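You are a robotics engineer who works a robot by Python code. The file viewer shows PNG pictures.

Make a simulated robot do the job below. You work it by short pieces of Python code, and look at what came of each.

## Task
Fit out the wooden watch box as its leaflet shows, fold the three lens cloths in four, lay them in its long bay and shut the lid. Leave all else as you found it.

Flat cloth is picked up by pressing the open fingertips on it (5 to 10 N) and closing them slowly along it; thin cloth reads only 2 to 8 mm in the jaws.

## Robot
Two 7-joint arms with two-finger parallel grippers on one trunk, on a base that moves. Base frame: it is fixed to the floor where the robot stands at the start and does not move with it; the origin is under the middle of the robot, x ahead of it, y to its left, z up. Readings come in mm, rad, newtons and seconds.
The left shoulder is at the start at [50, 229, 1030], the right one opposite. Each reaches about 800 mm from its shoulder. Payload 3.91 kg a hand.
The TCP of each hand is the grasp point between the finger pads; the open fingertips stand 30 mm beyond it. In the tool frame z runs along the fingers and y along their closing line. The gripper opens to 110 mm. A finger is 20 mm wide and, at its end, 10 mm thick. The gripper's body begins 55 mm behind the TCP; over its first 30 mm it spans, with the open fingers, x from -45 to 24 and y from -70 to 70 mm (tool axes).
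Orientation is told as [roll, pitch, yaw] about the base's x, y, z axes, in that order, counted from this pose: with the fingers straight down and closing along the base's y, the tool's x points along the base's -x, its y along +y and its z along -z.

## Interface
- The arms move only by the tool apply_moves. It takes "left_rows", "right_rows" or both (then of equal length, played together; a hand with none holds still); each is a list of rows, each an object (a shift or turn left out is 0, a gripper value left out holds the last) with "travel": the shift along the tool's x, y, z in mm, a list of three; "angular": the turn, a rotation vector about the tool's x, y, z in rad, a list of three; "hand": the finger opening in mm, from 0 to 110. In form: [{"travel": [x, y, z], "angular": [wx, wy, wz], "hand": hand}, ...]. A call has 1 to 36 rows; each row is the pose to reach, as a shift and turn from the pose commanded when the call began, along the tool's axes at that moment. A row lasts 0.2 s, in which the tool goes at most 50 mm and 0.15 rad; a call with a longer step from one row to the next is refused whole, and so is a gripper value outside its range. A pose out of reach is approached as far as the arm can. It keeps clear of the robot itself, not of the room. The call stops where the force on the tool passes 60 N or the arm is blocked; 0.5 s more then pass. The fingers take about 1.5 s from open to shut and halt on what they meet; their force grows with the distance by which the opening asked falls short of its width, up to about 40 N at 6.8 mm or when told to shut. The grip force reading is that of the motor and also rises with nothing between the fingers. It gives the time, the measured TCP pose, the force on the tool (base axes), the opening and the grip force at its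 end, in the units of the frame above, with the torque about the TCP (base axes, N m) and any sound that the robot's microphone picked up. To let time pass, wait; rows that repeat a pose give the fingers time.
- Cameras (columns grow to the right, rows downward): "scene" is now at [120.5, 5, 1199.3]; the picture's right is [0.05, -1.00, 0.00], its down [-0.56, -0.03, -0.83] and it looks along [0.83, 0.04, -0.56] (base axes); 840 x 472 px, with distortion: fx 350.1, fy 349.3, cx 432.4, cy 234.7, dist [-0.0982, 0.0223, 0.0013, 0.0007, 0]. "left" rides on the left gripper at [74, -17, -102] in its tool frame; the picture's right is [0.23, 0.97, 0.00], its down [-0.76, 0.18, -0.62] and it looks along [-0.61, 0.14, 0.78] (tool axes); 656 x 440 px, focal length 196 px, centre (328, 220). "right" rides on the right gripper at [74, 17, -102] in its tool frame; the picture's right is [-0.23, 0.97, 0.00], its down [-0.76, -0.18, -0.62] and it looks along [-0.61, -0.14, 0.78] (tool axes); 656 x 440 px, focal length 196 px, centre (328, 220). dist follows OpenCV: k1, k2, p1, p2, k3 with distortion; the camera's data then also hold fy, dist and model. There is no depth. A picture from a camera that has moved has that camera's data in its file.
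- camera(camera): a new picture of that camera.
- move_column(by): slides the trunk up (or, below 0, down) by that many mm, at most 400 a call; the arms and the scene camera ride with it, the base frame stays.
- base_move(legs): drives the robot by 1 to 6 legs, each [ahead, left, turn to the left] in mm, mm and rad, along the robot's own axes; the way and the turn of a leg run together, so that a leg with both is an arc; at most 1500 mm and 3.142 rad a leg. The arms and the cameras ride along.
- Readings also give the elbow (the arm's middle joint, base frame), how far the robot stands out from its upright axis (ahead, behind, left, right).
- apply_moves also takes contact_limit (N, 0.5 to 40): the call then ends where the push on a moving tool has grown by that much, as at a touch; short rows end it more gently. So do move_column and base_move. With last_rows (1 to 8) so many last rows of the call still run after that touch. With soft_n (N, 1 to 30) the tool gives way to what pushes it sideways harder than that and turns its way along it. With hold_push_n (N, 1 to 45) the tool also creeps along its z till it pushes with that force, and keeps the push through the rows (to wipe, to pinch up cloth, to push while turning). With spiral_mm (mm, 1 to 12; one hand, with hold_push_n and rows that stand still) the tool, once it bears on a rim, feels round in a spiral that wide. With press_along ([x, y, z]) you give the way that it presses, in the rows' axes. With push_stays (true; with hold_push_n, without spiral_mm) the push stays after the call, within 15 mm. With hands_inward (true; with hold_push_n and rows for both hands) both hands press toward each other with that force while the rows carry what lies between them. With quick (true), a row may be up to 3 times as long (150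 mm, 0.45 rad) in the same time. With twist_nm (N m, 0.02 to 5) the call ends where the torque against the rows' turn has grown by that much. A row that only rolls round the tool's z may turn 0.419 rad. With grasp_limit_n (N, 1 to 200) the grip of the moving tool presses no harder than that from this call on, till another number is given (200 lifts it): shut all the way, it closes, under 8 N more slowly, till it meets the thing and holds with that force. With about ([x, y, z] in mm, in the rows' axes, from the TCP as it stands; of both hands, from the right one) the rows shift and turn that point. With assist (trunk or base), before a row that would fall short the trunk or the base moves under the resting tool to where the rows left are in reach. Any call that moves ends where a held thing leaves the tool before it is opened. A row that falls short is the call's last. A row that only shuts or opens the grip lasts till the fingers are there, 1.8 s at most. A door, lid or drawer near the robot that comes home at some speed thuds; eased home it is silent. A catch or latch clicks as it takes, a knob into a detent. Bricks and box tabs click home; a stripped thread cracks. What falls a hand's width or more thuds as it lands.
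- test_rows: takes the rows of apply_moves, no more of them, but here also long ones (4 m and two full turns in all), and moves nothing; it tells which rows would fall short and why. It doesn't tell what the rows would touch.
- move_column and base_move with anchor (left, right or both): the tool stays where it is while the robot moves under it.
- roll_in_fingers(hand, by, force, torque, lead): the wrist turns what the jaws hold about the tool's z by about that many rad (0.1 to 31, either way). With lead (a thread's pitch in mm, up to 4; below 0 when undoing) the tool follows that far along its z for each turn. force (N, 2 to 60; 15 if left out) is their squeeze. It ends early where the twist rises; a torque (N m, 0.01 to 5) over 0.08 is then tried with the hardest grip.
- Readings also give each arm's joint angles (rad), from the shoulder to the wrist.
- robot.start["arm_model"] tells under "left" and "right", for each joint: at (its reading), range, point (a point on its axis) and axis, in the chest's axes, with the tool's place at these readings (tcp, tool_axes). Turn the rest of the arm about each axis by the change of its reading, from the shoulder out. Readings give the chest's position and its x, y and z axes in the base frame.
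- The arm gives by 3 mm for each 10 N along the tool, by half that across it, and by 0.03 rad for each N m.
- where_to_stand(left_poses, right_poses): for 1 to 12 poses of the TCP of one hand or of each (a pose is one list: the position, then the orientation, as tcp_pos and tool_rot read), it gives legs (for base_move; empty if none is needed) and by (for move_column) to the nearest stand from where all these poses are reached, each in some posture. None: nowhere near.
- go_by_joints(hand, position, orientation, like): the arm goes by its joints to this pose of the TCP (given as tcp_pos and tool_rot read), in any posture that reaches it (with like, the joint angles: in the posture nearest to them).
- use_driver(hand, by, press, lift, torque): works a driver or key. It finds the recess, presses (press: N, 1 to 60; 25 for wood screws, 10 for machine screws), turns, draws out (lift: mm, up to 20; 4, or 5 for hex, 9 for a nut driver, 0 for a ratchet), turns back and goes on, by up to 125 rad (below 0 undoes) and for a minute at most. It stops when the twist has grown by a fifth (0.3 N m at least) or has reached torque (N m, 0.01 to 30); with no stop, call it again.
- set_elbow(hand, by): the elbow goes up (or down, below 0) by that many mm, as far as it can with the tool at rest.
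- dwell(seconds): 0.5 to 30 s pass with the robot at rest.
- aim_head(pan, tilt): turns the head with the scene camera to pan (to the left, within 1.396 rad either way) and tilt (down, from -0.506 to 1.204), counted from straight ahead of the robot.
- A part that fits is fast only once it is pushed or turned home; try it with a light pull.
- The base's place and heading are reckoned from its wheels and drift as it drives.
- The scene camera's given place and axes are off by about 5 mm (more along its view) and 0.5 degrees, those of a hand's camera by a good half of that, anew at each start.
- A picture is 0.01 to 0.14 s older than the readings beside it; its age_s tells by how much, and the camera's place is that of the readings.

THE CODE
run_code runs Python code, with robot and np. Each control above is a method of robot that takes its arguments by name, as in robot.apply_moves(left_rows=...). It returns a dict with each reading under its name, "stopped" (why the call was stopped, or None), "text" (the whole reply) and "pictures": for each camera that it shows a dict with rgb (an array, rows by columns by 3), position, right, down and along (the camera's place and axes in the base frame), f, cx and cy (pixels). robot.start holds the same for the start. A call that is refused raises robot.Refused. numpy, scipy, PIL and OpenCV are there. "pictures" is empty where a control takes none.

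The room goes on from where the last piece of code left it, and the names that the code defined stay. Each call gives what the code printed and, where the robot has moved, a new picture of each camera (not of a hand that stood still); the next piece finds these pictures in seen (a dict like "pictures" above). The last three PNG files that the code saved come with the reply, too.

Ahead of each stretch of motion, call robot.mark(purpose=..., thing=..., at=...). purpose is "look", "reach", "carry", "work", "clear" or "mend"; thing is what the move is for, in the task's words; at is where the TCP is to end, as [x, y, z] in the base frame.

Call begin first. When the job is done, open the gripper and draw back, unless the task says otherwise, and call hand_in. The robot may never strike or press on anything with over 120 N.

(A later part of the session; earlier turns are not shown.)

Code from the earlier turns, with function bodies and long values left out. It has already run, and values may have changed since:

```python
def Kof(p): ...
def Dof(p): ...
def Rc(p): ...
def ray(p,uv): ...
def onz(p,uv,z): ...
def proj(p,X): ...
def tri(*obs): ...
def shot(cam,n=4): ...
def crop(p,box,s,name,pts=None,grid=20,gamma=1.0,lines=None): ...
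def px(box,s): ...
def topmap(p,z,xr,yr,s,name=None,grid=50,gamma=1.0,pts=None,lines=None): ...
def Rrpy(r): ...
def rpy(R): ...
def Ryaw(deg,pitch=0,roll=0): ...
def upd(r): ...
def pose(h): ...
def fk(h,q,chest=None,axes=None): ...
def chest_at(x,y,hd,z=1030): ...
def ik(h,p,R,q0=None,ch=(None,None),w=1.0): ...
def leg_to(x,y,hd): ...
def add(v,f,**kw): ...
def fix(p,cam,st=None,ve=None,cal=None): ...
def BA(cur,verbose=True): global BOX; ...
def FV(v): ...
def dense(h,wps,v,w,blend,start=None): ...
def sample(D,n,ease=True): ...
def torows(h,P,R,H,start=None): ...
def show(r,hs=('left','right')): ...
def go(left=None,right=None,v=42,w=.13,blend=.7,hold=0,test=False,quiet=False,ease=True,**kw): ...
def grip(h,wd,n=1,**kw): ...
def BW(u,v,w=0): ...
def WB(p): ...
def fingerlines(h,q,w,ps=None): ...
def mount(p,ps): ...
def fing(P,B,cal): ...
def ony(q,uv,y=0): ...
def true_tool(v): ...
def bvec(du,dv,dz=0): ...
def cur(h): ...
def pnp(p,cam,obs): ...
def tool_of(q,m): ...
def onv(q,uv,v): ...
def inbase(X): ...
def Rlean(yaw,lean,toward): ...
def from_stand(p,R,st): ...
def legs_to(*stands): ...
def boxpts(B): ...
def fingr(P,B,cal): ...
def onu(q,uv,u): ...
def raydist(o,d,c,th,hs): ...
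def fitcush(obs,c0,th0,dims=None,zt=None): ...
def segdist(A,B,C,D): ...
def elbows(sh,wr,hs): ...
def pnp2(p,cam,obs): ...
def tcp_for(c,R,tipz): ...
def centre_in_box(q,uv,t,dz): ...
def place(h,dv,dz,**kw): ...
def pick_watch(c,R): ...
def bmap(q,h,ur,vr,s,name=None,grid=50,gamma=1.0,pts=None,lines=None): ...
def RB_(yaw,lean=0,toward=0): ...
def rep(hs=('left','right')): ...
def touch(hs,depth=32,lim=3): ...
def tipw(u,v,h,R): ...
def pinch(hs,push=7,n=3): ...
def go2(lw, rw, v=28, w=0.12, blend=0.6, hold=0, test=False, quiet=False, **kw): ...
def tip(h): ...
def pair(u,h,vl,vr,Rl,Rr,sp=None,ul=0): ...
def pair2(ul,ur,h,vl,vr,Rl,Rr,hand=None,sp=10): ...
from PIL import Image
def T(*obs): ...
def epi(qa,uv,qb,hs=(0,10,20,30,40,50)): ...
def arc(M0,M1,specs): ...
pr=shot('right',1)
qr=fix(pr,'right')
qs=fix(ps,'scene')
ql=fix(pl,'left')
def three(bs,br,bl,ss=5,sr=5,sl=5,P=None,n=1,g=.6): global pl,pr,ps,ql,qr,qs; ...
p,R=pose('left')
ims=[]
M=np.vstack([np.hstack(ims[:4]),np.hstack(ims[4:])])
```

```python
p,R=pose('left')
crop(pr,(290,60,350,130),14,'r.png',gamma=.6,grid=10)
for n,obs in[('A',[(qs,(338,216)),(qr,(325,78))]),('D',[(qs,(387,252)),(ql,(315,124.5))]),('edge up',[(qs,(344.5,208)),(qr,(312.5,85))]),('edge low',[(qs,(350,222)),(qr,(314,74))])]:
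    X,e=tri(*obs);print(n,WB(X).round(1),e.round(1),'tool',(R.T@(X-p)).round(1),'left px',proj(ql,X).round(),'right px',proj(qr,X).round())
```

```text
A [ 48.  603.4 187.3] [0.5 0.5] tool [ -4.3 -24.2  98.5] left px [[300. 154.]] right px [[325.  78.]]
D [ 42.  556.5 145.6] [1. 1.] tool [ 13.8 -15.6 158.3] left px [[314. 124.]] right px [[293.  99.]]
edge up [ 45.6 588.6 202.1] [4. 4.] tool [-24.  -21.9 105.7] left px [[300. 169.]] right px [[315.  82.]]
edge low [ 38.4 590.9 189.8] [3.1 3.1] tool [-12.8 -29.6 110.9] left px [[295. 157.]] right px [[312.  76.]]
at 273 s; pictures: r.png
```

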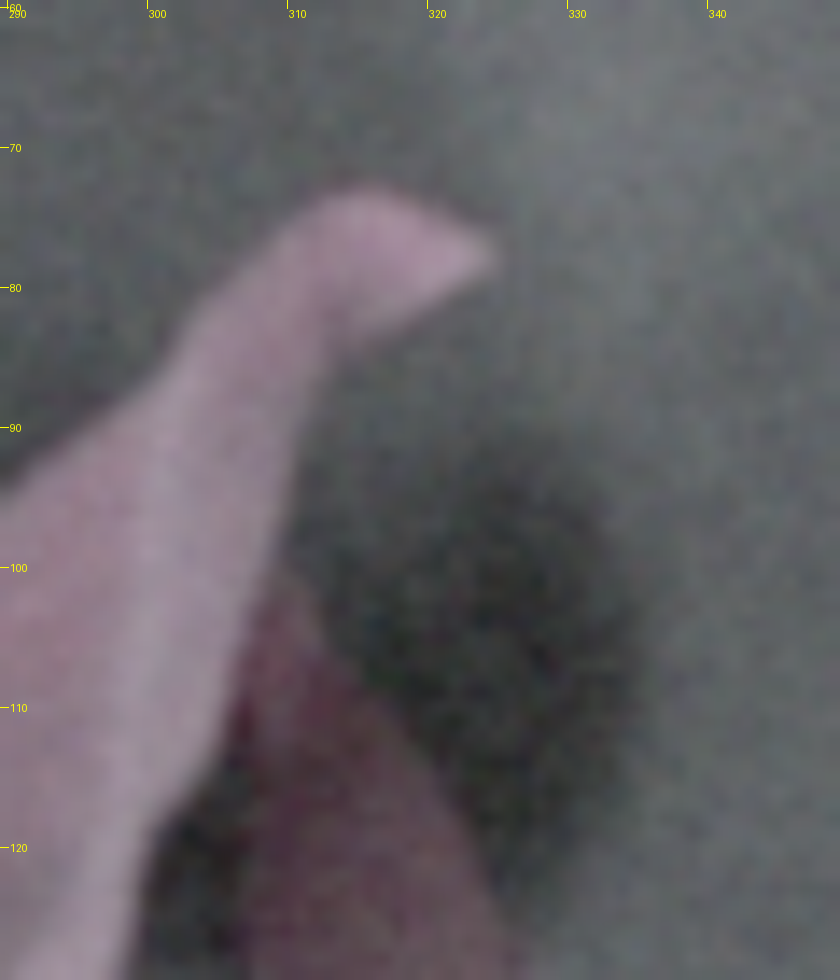

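```python
p,R=pose('left')
r=go(left=[(p+R@[-8,-16,45],R,62,18),(p+R@[-12,-17,87],R,56,12)])
three((280,160,400,260),(280,30,400,140),(260,130,390,250),8,8,8)
```

```text
t 275.6 stopped: None
  left [657.6, 511.7, 948.3] [  -0.4  -65.  -115.3] F [-0.5, -0.3, 0.2] T [0.06, 0.02, 0.12] w 56.3 g 0.1 q [ 2.    1.14 -2.08  2.02 -0.29  1.02  1.62] el [549.1, 899.9, 1081.0]
   ["left joints allow a turn about the tool's z of: [5.061, -1.571]", 'stops so far: 1']
at 276 s; pictures: scene, left, s.png, r.png, l.png
```

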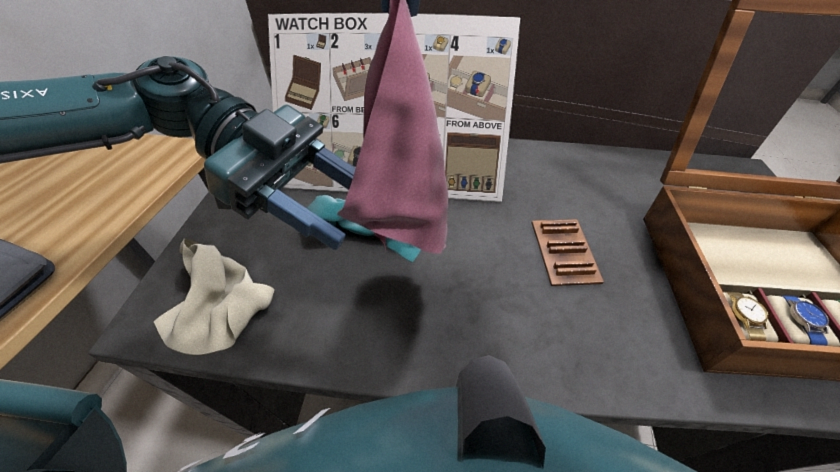

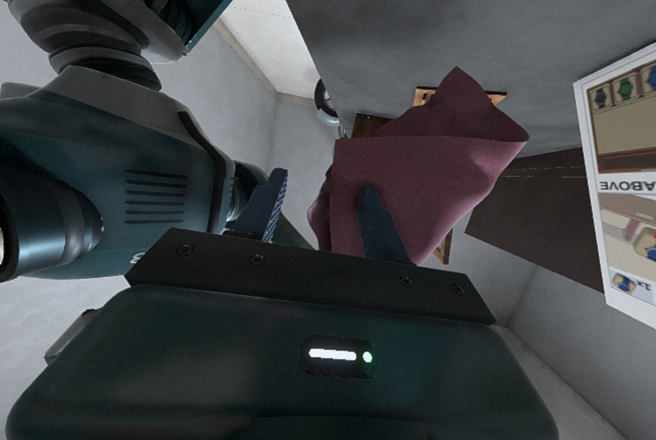

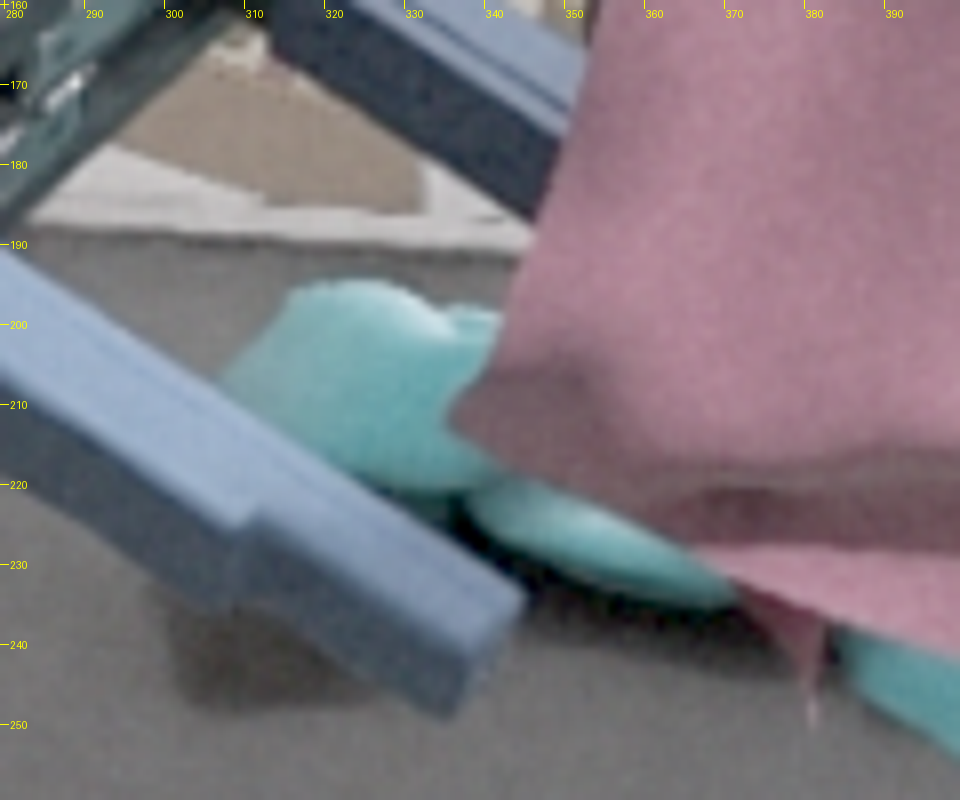

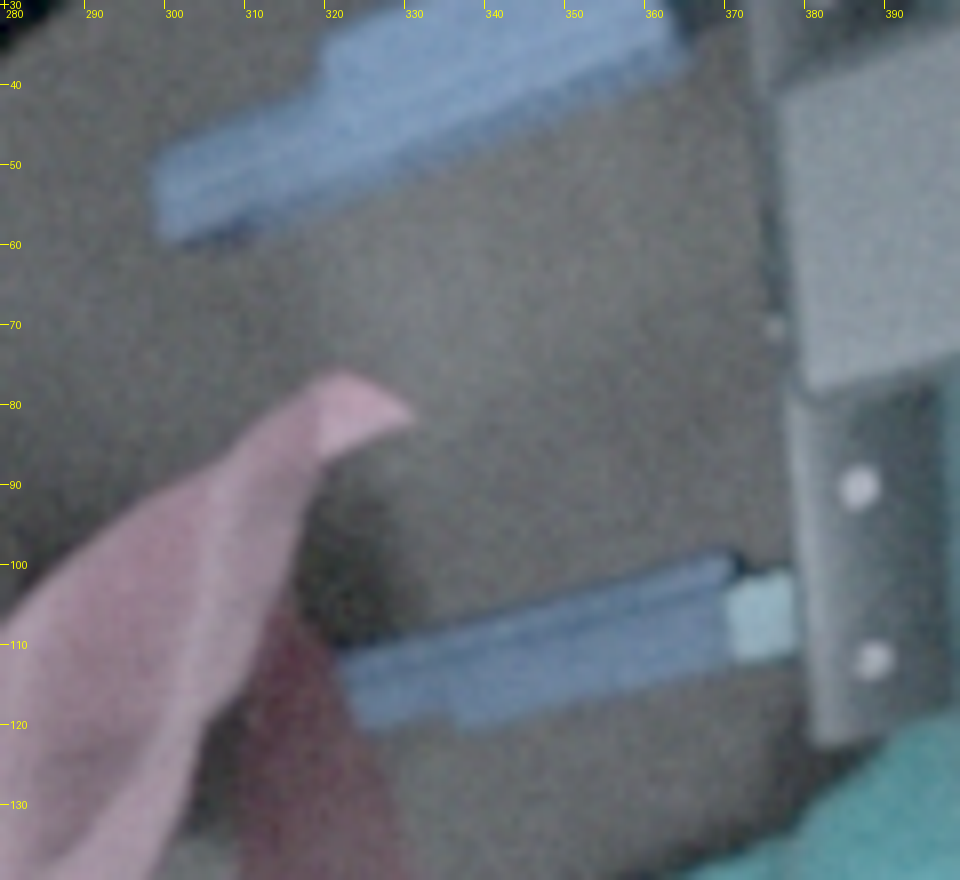

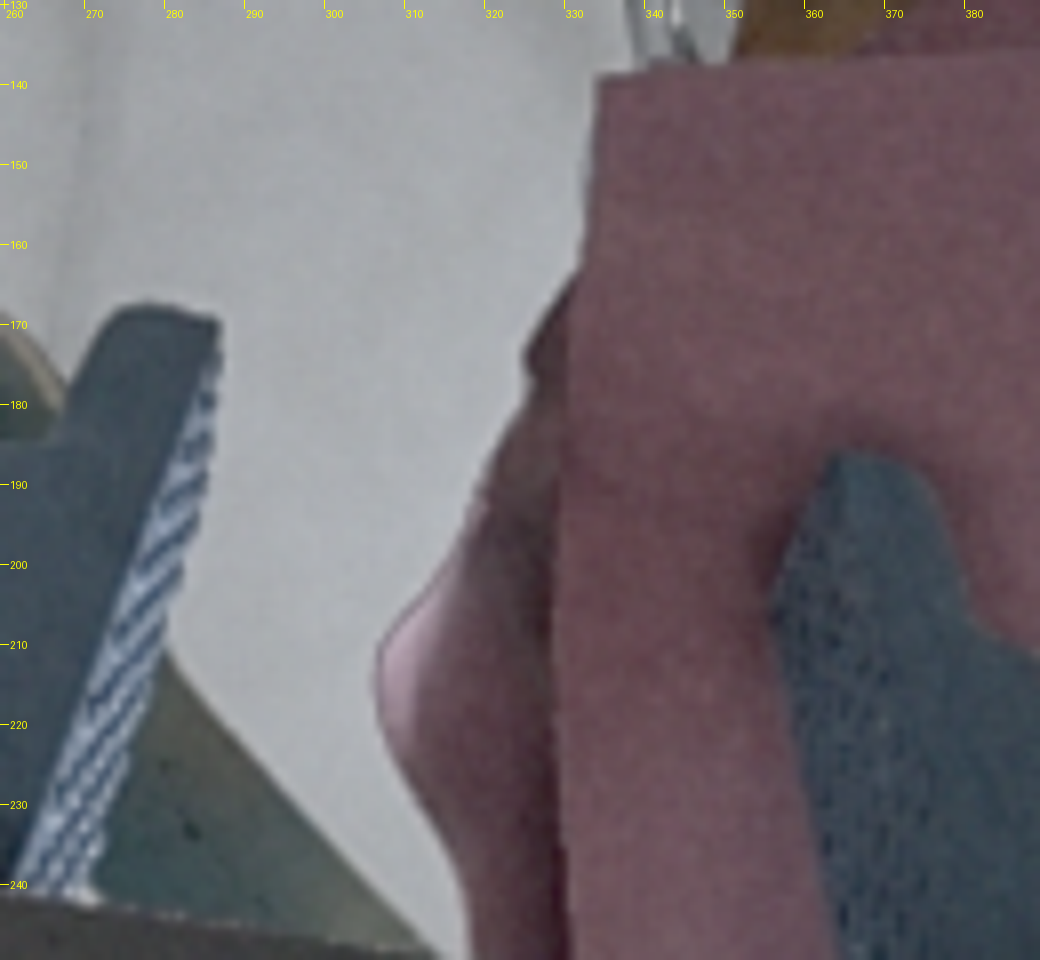

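```python
r=grip('left',0);rep()
three((280,160,400,260),(280,30,400,140),(260,130,390,250),8,8,8)
```

```text
t 278.2 stopped: None
  left [657.7, 511.8, 948.3] [  -0.4  -65.  -115.3] F [-0.7, -0.5, 0.2] T [0.08, 0.01, 0.13] w 1.8 g 39.8 q [ 2.    1.14 -2.08  2.02 -0.29  1.02  1.62] el [549.1, 899.9, 1081.0]
   ["left joints allow a turn about the tool's z of: [5.061, -1.571]", 'stops so far: 1']
left box [ 56.9 607.1 199.4] yaw 252.7 w 1.8 F [-0.7, -0.5, 0.2] el [-105.  976.  332.]
right box [121.8 534.7 382.1] yaw 342.8 w 1.8 F [-0.1, -0.5, 0.0] el [ 25. 255. 437.]
at 279 s; pictures: scene, left, s.png, r.png, l.png
```

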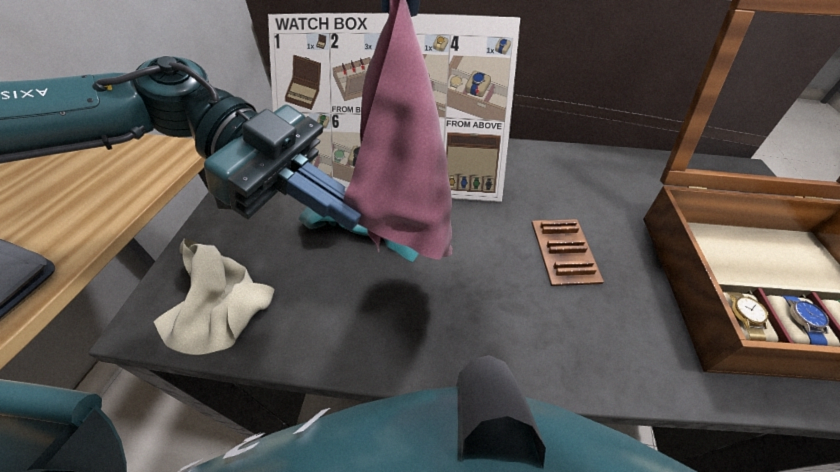

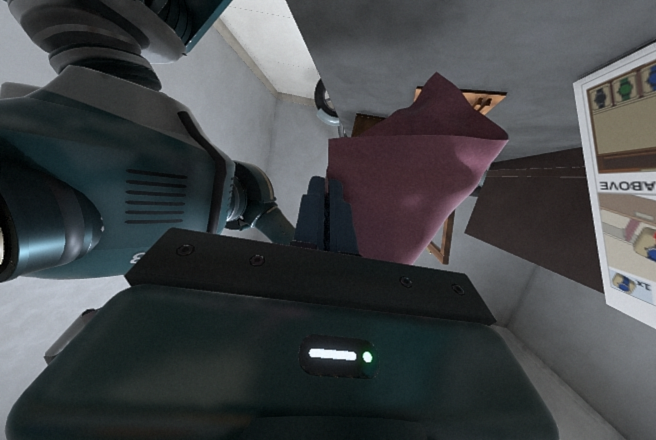

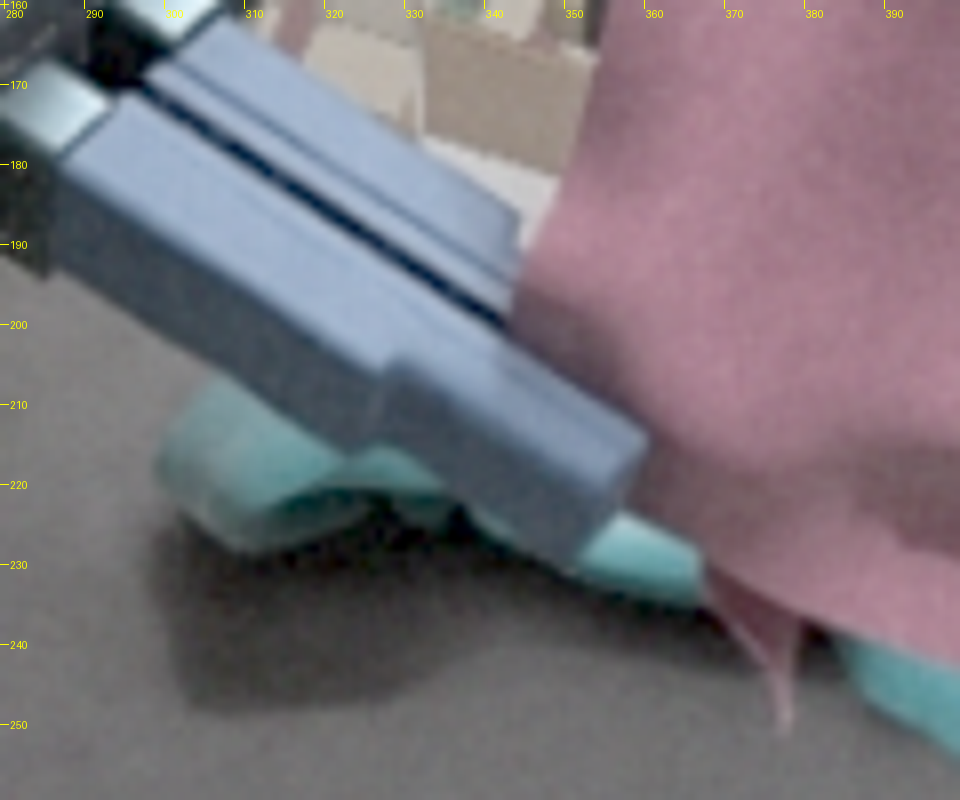

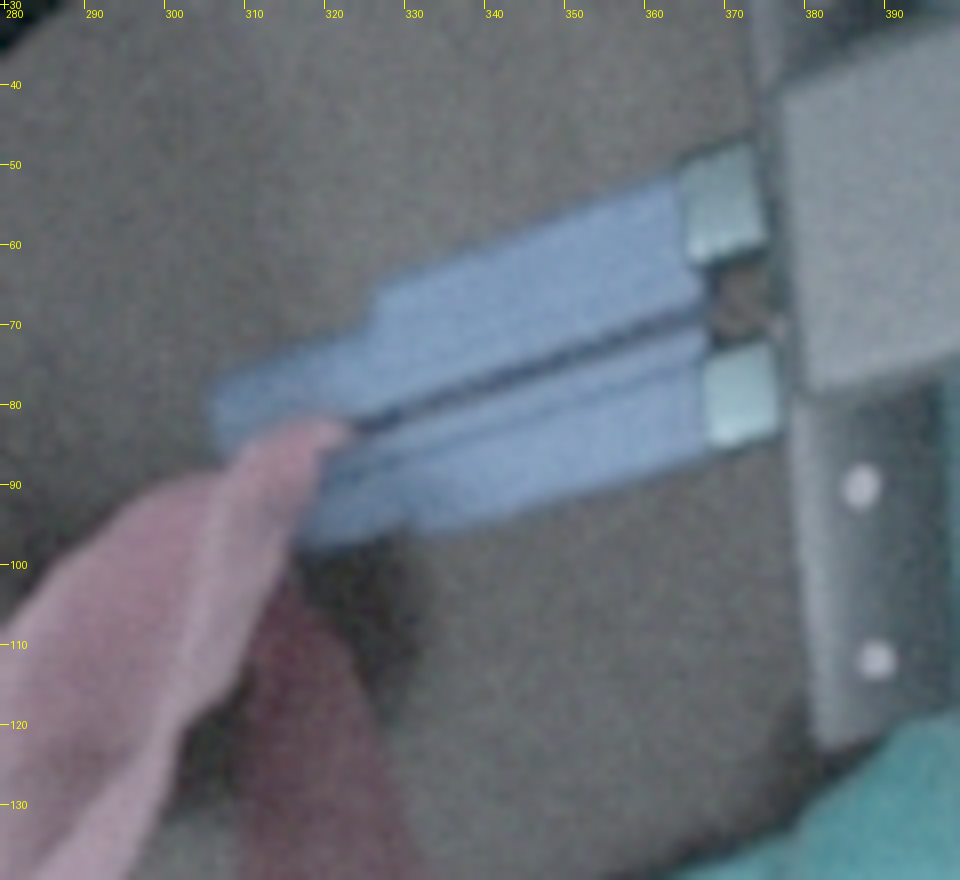

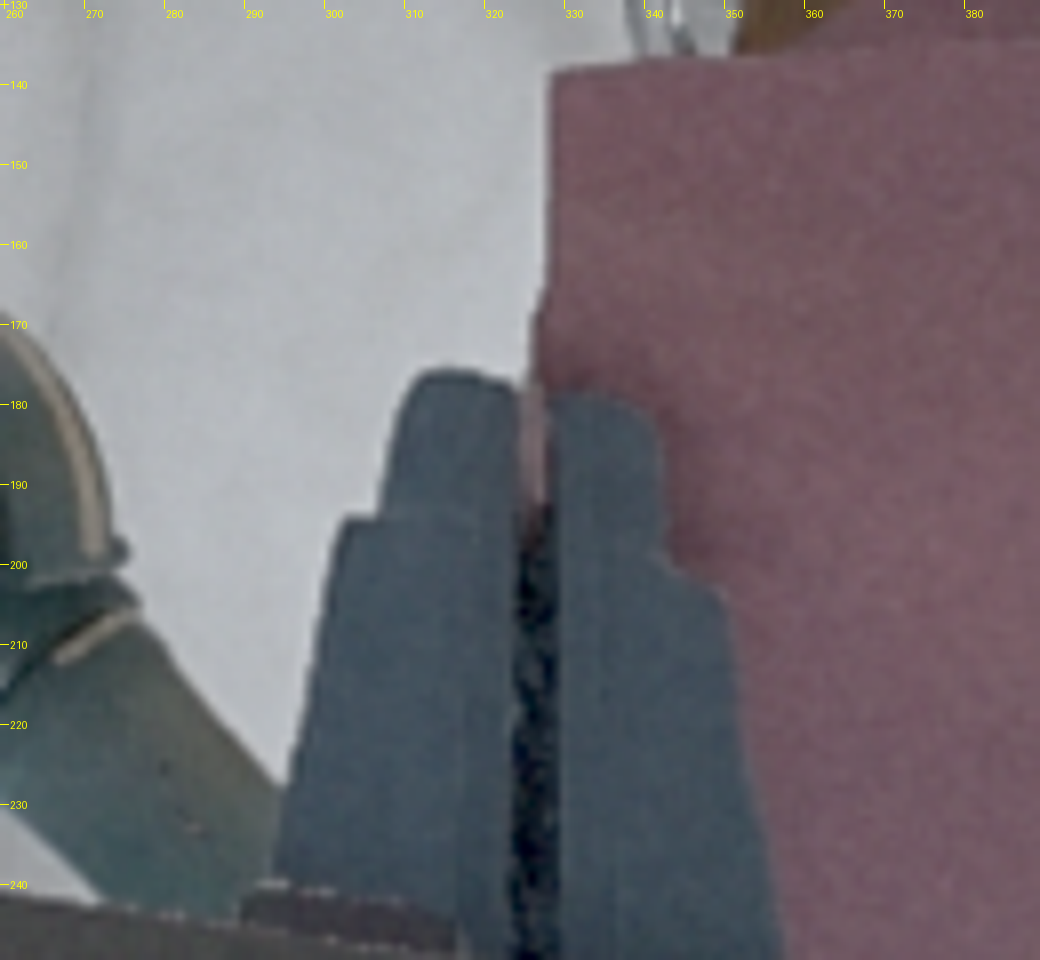

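```python
Rl2=RB_(268,12,90);Rr2=RB_(270,12,-90)
VLt,VRt=640,430
Ra=RB_(260,38,80);Rb=RB_(308,12,285)
lw=[(tipw(38,622,246,Ra),Ra),(tipw(12,VLt,262,Rl2),Rl2)]
rw=[(tipw(62,470,315,Rb),Rb),(tipw(12,VRt,262,Rr2),Rr2)]
S=go2(lw,rw,v=18,w=.1,test=True)
def chk(S,step=4):
    for h in S:
        q=None
        for i in list(range(0,len(S[h][0]),step))+[-1]:
            q,e=ik(h,S[h][0][i],S[h][1][i],q);print(h,i,WB(S[h][0][i]+30*S[h][1][i][:,2]).round(),q.round(2),round(e,1),WB(fk(h,q)[0][3]).round())
    if len(S)==2: print('sep',[round(float(np.linalg.norm(a+30*A[:,2]-b-30*B[:,2]))) for a,A,b,B in zip(S['left'][0],S['left'][1],S['right'][0],S['right'][1])])
chk(S)
```

```text
14 rows; every row is in reach
left 0 [ 48. 586. 192.] [ 2.05  1.15 -2.09  2.04 -0.33  1.03  1.69] 0.0 [-110.  978.  337.]
left 4 [ 41. 612. 231.] [ 2.36  1.16 -2.1   2.1  -0.56  1.15  2.1 ] 0.0 [-135.  979.  372.]
left 8 [ 28. 628. 251.] [ 2.56  1.07 -2.11  2.13 -0.68  1.29  2.38] 0.0 [-143.  966.  410.]
left 12 [ 14. 639. 261.] [ 2.68  0.95 -2.11  2.16 -0.73  1.41  2.58] 0.0 [-146.  943.  450.]
left -1 [ 12. 640. 262.] [ 2.7   0.93 -2.11  2.16 -0.73  1.42  2.59] 0.0 [-146.  940.  455.]
right 0 [115. 534. 350.] [ 2.09  0.06 -1.36  1.14 -1.01  1.84 -1.5 ] 0.0 [ 26. 245. 437.]
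right 4 [ 76. 487. 324.] [ 2.11  0.3  -1.41  1.53 -0.94  1.7  -0.99] 0.0 [ 16. 171. 437.]
right 8 [ 43. 455. 295.] [ 2.15  0.46 -1.47  1.81 -0.9   1.57 -0.54] 0.0 [ -5. 123. 439.]
right 12 [ 15. 432. 265.] [ 2.21  0.58 -1.55  2.03 -0.9   1.45 -0.12] 0.0 [-25.  91. 442.]
right -1 [ 12. 430. 262.] [ 2.22  0.59 -1.56  2.05 -0.9   1.44 -0.08] 0.0 [-28.  88. 442.]
sep [179, 169, 162, 159, 160, 164, 170, 174, 179, 185, 192, 200, 206, 210]
at 280 s; pictures: scene
```

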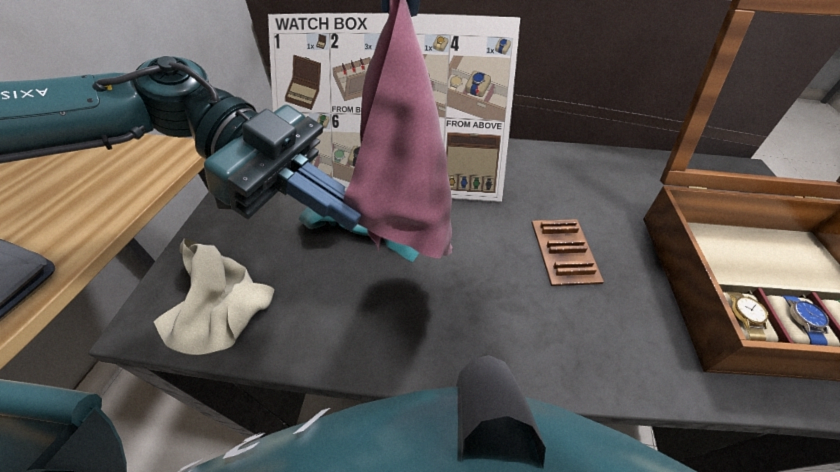

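```python
robot.mark(purpose='work',thing='pink lens cloth',at=[float(x) for x in rw[-1][0]])
r=go2(lw,rw,v=18,w=.1,hold=1);rep()
three((200,100,600,400),(200,0,460,220),(200,0,460,220),3.5,4,4)
```

```text
t 283.4 stopped: None
  left [618.4, 556.7, 1041.0] [   0.4  -12.  -100. ] F [0.2, -0.2, 0.3] T [0.05, 0.03, -0.04] w 1.8 g 39.8 q [ 2.67  0.94 -2.08  2.16 -0.74  1.43  2.61] el [506.9, 871.2, 1200.1]
  right [586.5, 335.9, 1039.7] [  0.   12.2 -98.2] F [0.3, -0.2, 0.3] T [-0.03, 0.04, 0.06] w 1.8 g 40.0 q [ 2.19  0.59 -1.52  2.06 -0.92  1.46 -0.06] el [504.8, 8.1, 1184.2]
   ["left joints allow a turn about the tool's z of: [5.934, -0.524]", "right joints allow a turn about the tool's z of: [3.665, -3.142]", 'stops so far: 1']
left box [ 11.7 646.1 292.1] yaw 268.0 w 1.8 F [0.2, -0.2, 0.3] el [-143.  942.  451.]
right box [ 11.1 423.  290.8] yaw 269.8 w 1.8 F [0.3, -0.2, 0.3] el [-24.  87. 435.]
at 284 s; pictures: scene, right, left, s.png, r.png, l.png
```

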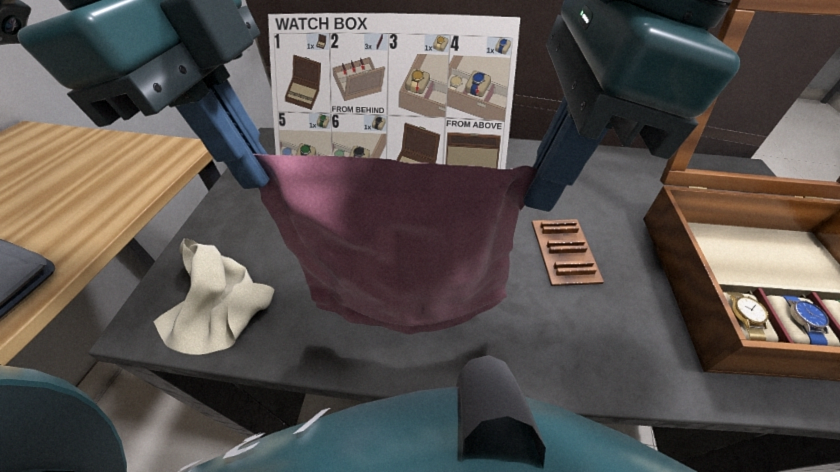

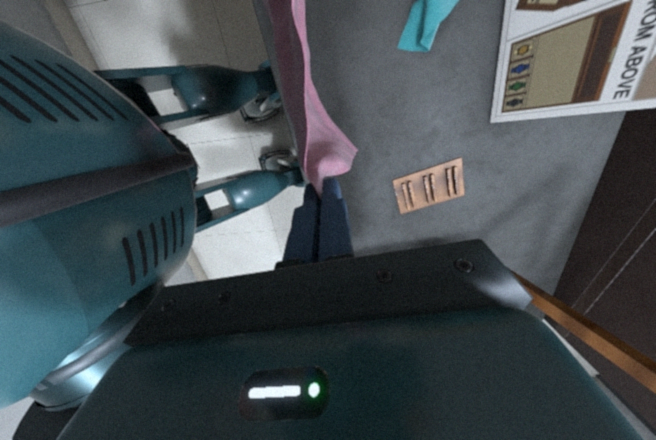

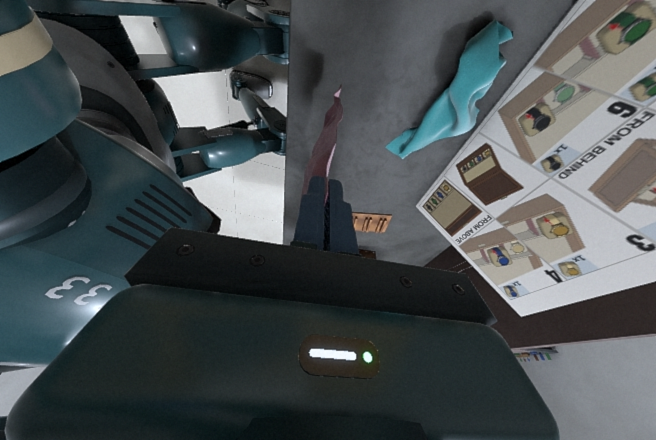

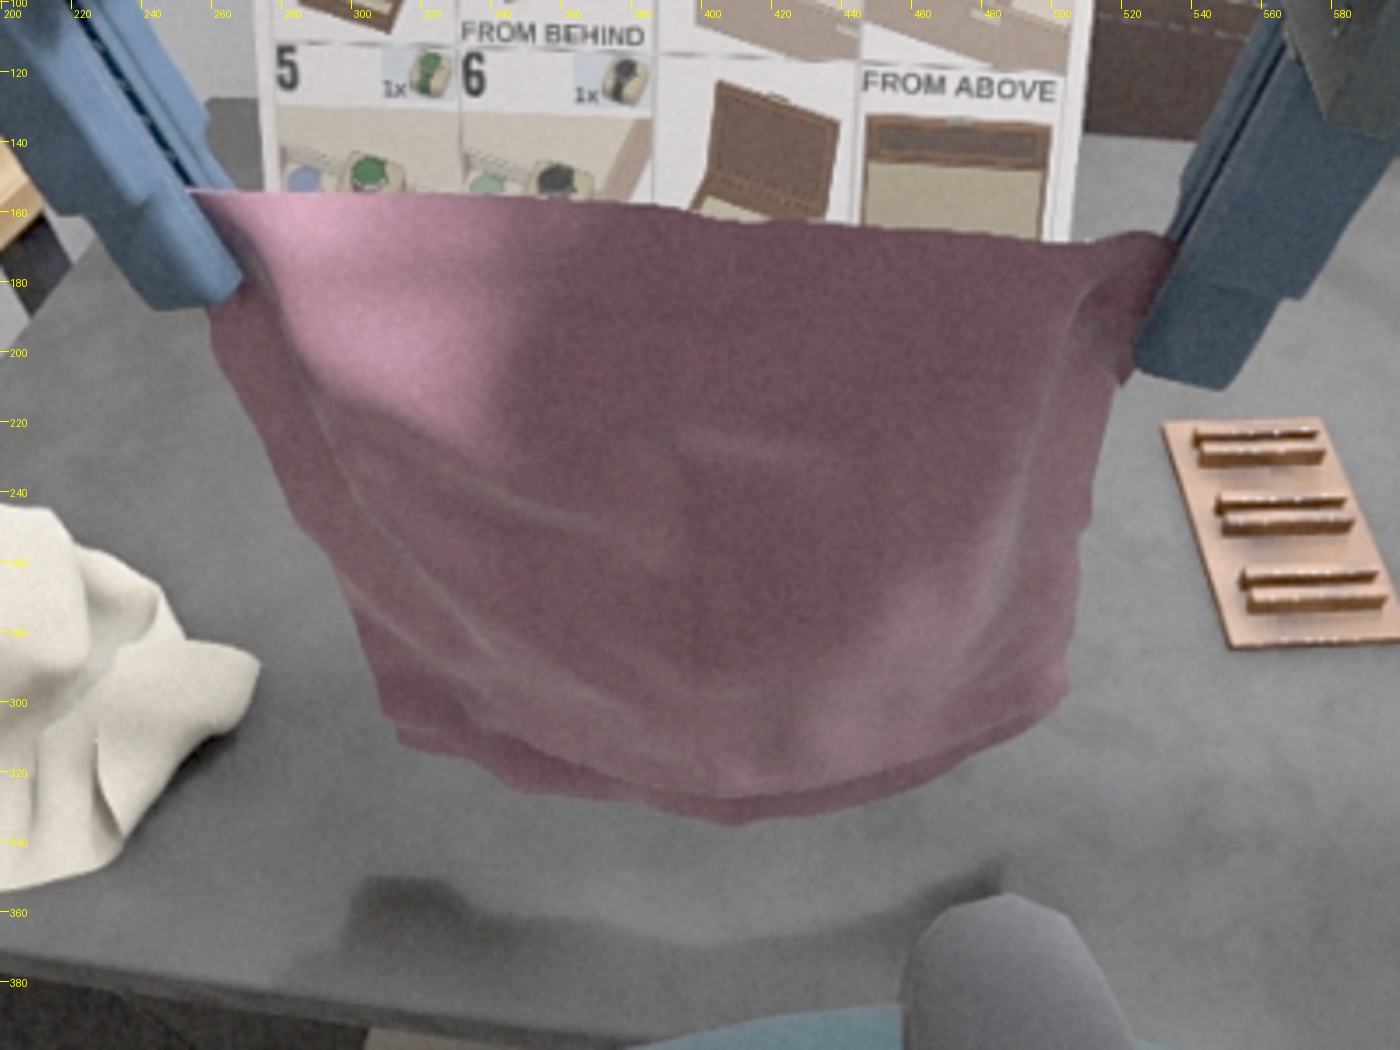

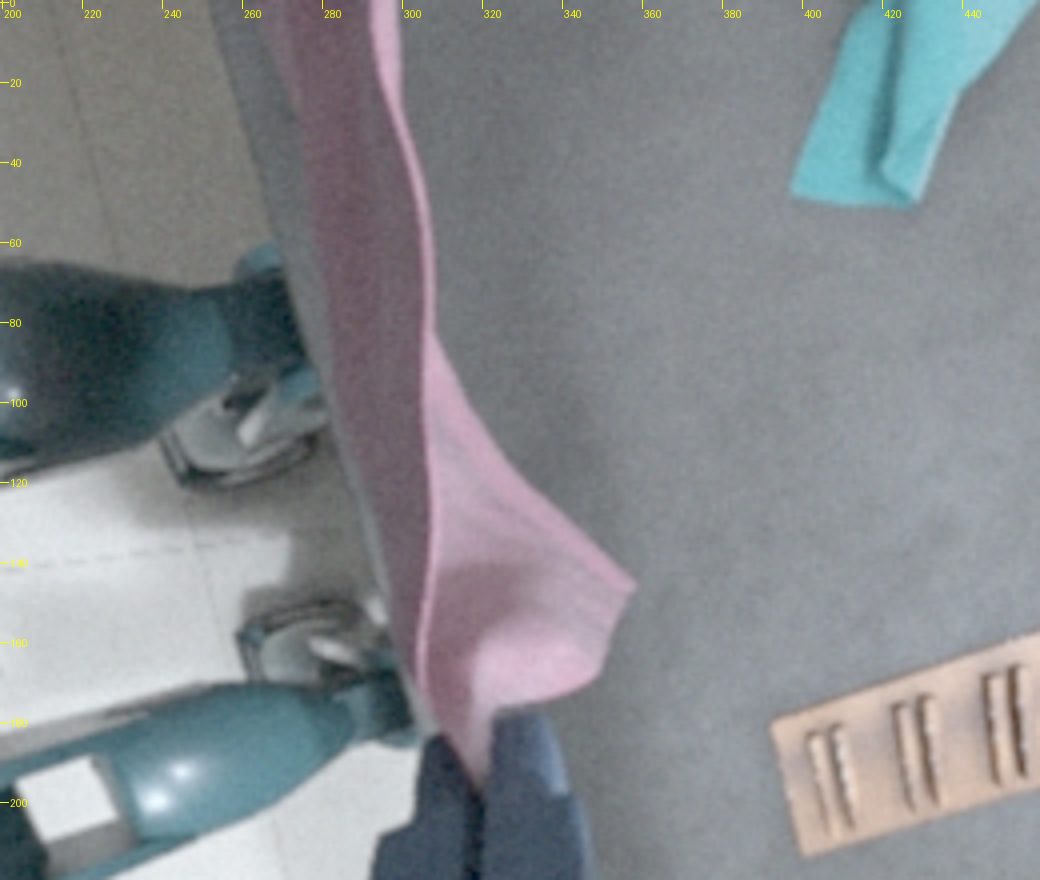

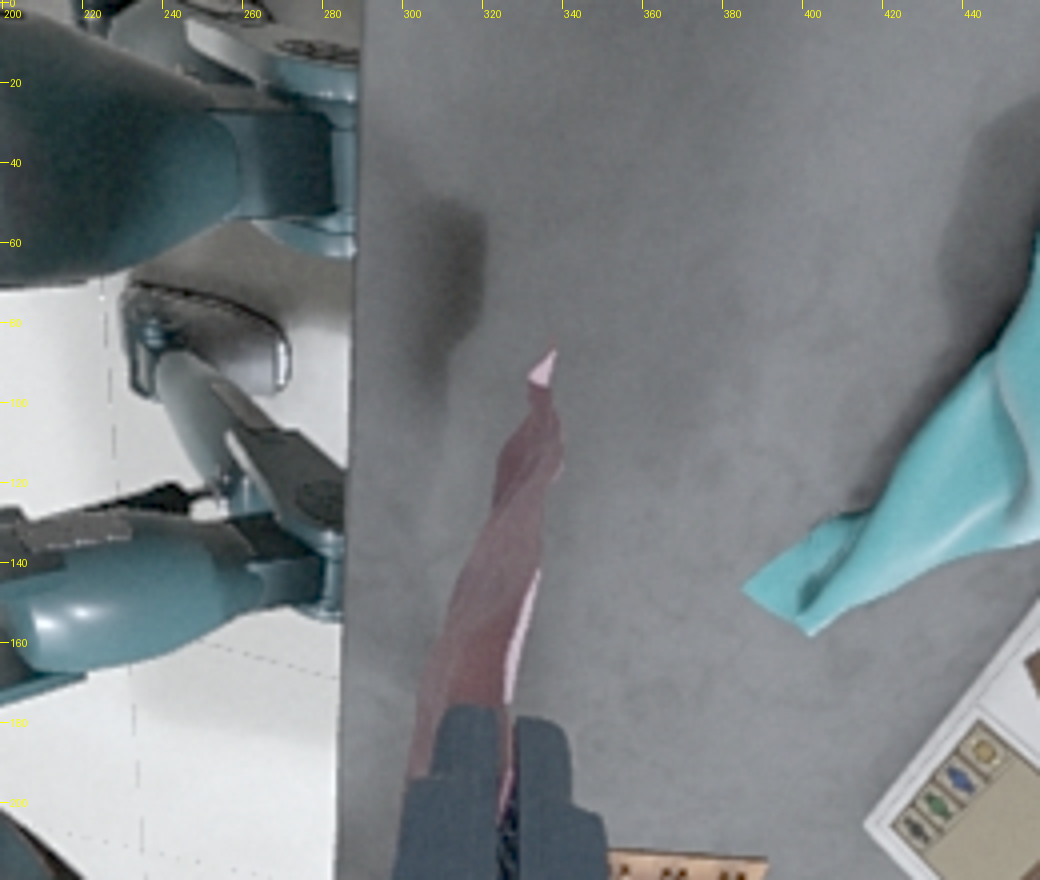

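```python
print(tip('left'),tip('right'))
print('LB',T((qs,(313,311)),(ql,(338,86.5))));print('RB',T((qs,(505,296)),(qr,(358,146))))
print('top edge L',WB(onu(qs,(254,153.5),11.7)) if False else onu(qs,(254,153.5),11.7),onu(qs,(536,168),11.1),onu(qs,(400,162),11))
for uu in(-20,-10,0,10): print(uu,onu(qs,(408,335),uu))
```

```text
[ 11.704 639.865 262.73 ] [ 11.074 429.343 261.454]
LB (array([ 16.5, 650.7,  54.7]), array([4.6, 4.6]))
RB (array([ 54.2, 425.9,  59.6]), array([4.7, 4.7]))
top edge L [ 11.7   636.234 284.984] [ 11.1   436.342 285.803] [ 11.    528.348 283.834]
-20 [-20.    529.32   83.838]
-10 [-10.    531.97   62.646]
0 [  0.    534.619  41.453]
10 [ 10.    537.269  20.261]
at 284 s; pictures: none, as the robot has not moved
```

```python
VLt,VRt=642,428
path=[(-10,228,14),(-3,206,12),(38,183,16),(134,98,20)]
lw=[];rw=[]
for u,h,sp in path:
    a,b=pair2(u,u-4,h,VLt,VRt,Rl2,Rr2,None,sp) if u<100 else pair2(u,u,h,VLt,VRt,Rl2,Rr2,None,sp);lw.append(a);rw.append(b)
S=go2(lw,rw,test=True)
import io,contextlib
def safe2(lw,rw,**kw):
    b=io.StringIO();k={x:y for x,y in kw.items() if x in('v','w','blend','hold')}
    with contextlib.redirect_stdout(b): go2(lw,rw,test=True,**k)
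    if 'every row is in reach' not in b.getvalue(): print('NOT RUN',b.getvalue());return None
    return go2(lw,rw,**kw)
def safe(**kw):
    b=io.StringIO();k={x:y for x,y in kw.items() if x in('left','right','v','w','blend','hold','ease')}
    with contextlib.redirect_stdout(b): go(test=True,**k)
    if 'every row is in reach' not in b.getvalue(): print('NOT RUN',b.getvalue());return None
    return go(**kw)
r=safe2(lw,rw);rep()
three(None,(100,0,460,260),(150,0,460,260),3.5,4,4)
bmap(qs,1,(-60,160),(380,700),4.5,'m.png',gamma=.7,grid=20)
```

```text
16 rows; every row is in reach
t 288.4 stopped: None
  left [740.0, 541.7, 875.7] [  0.3 -11.9 -99.9] F [0.0, 0.1, -0.2] T [-0.02, 0.02, -0.03] w 1.8 g 40.2 q [ 2.16  0.8  -2.21  1.94 -1.12  1.1   2.45] el [599.0, 829.0, 1146.0]
  right [707.3, 317.8, 875.9] [  0.1  12.1 -98.2] F [-0.2, -0.5, 0.3] T [0.02, -0.02, 0.06] w 1.8 g 40.1 q [ 1.85  0.53 -1.8   1.84 -1.3   1.23 -0.32] el [555.9, 18.1, 1100.0]
   ["left joints allow a turn about the tool's z of: [5.585, -0.698]", "right joints allow a turn about the tool's z of: [3.84, -2.618]", 'stops so far: 1']
left box [134.2 648.3 126.8] yaw 268.2 w 1.8 F [0.0, 0.1, -0.2] el [-46. 913. 397.]
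right box [133.2 422.  127. ] yaw 269.8 w 1.8 F [-0.2, -0.5, 0.3] el [ 25. 104. 351.]
at 288 s; pictures: scene, right, left, r.png, l.png, m.png
```

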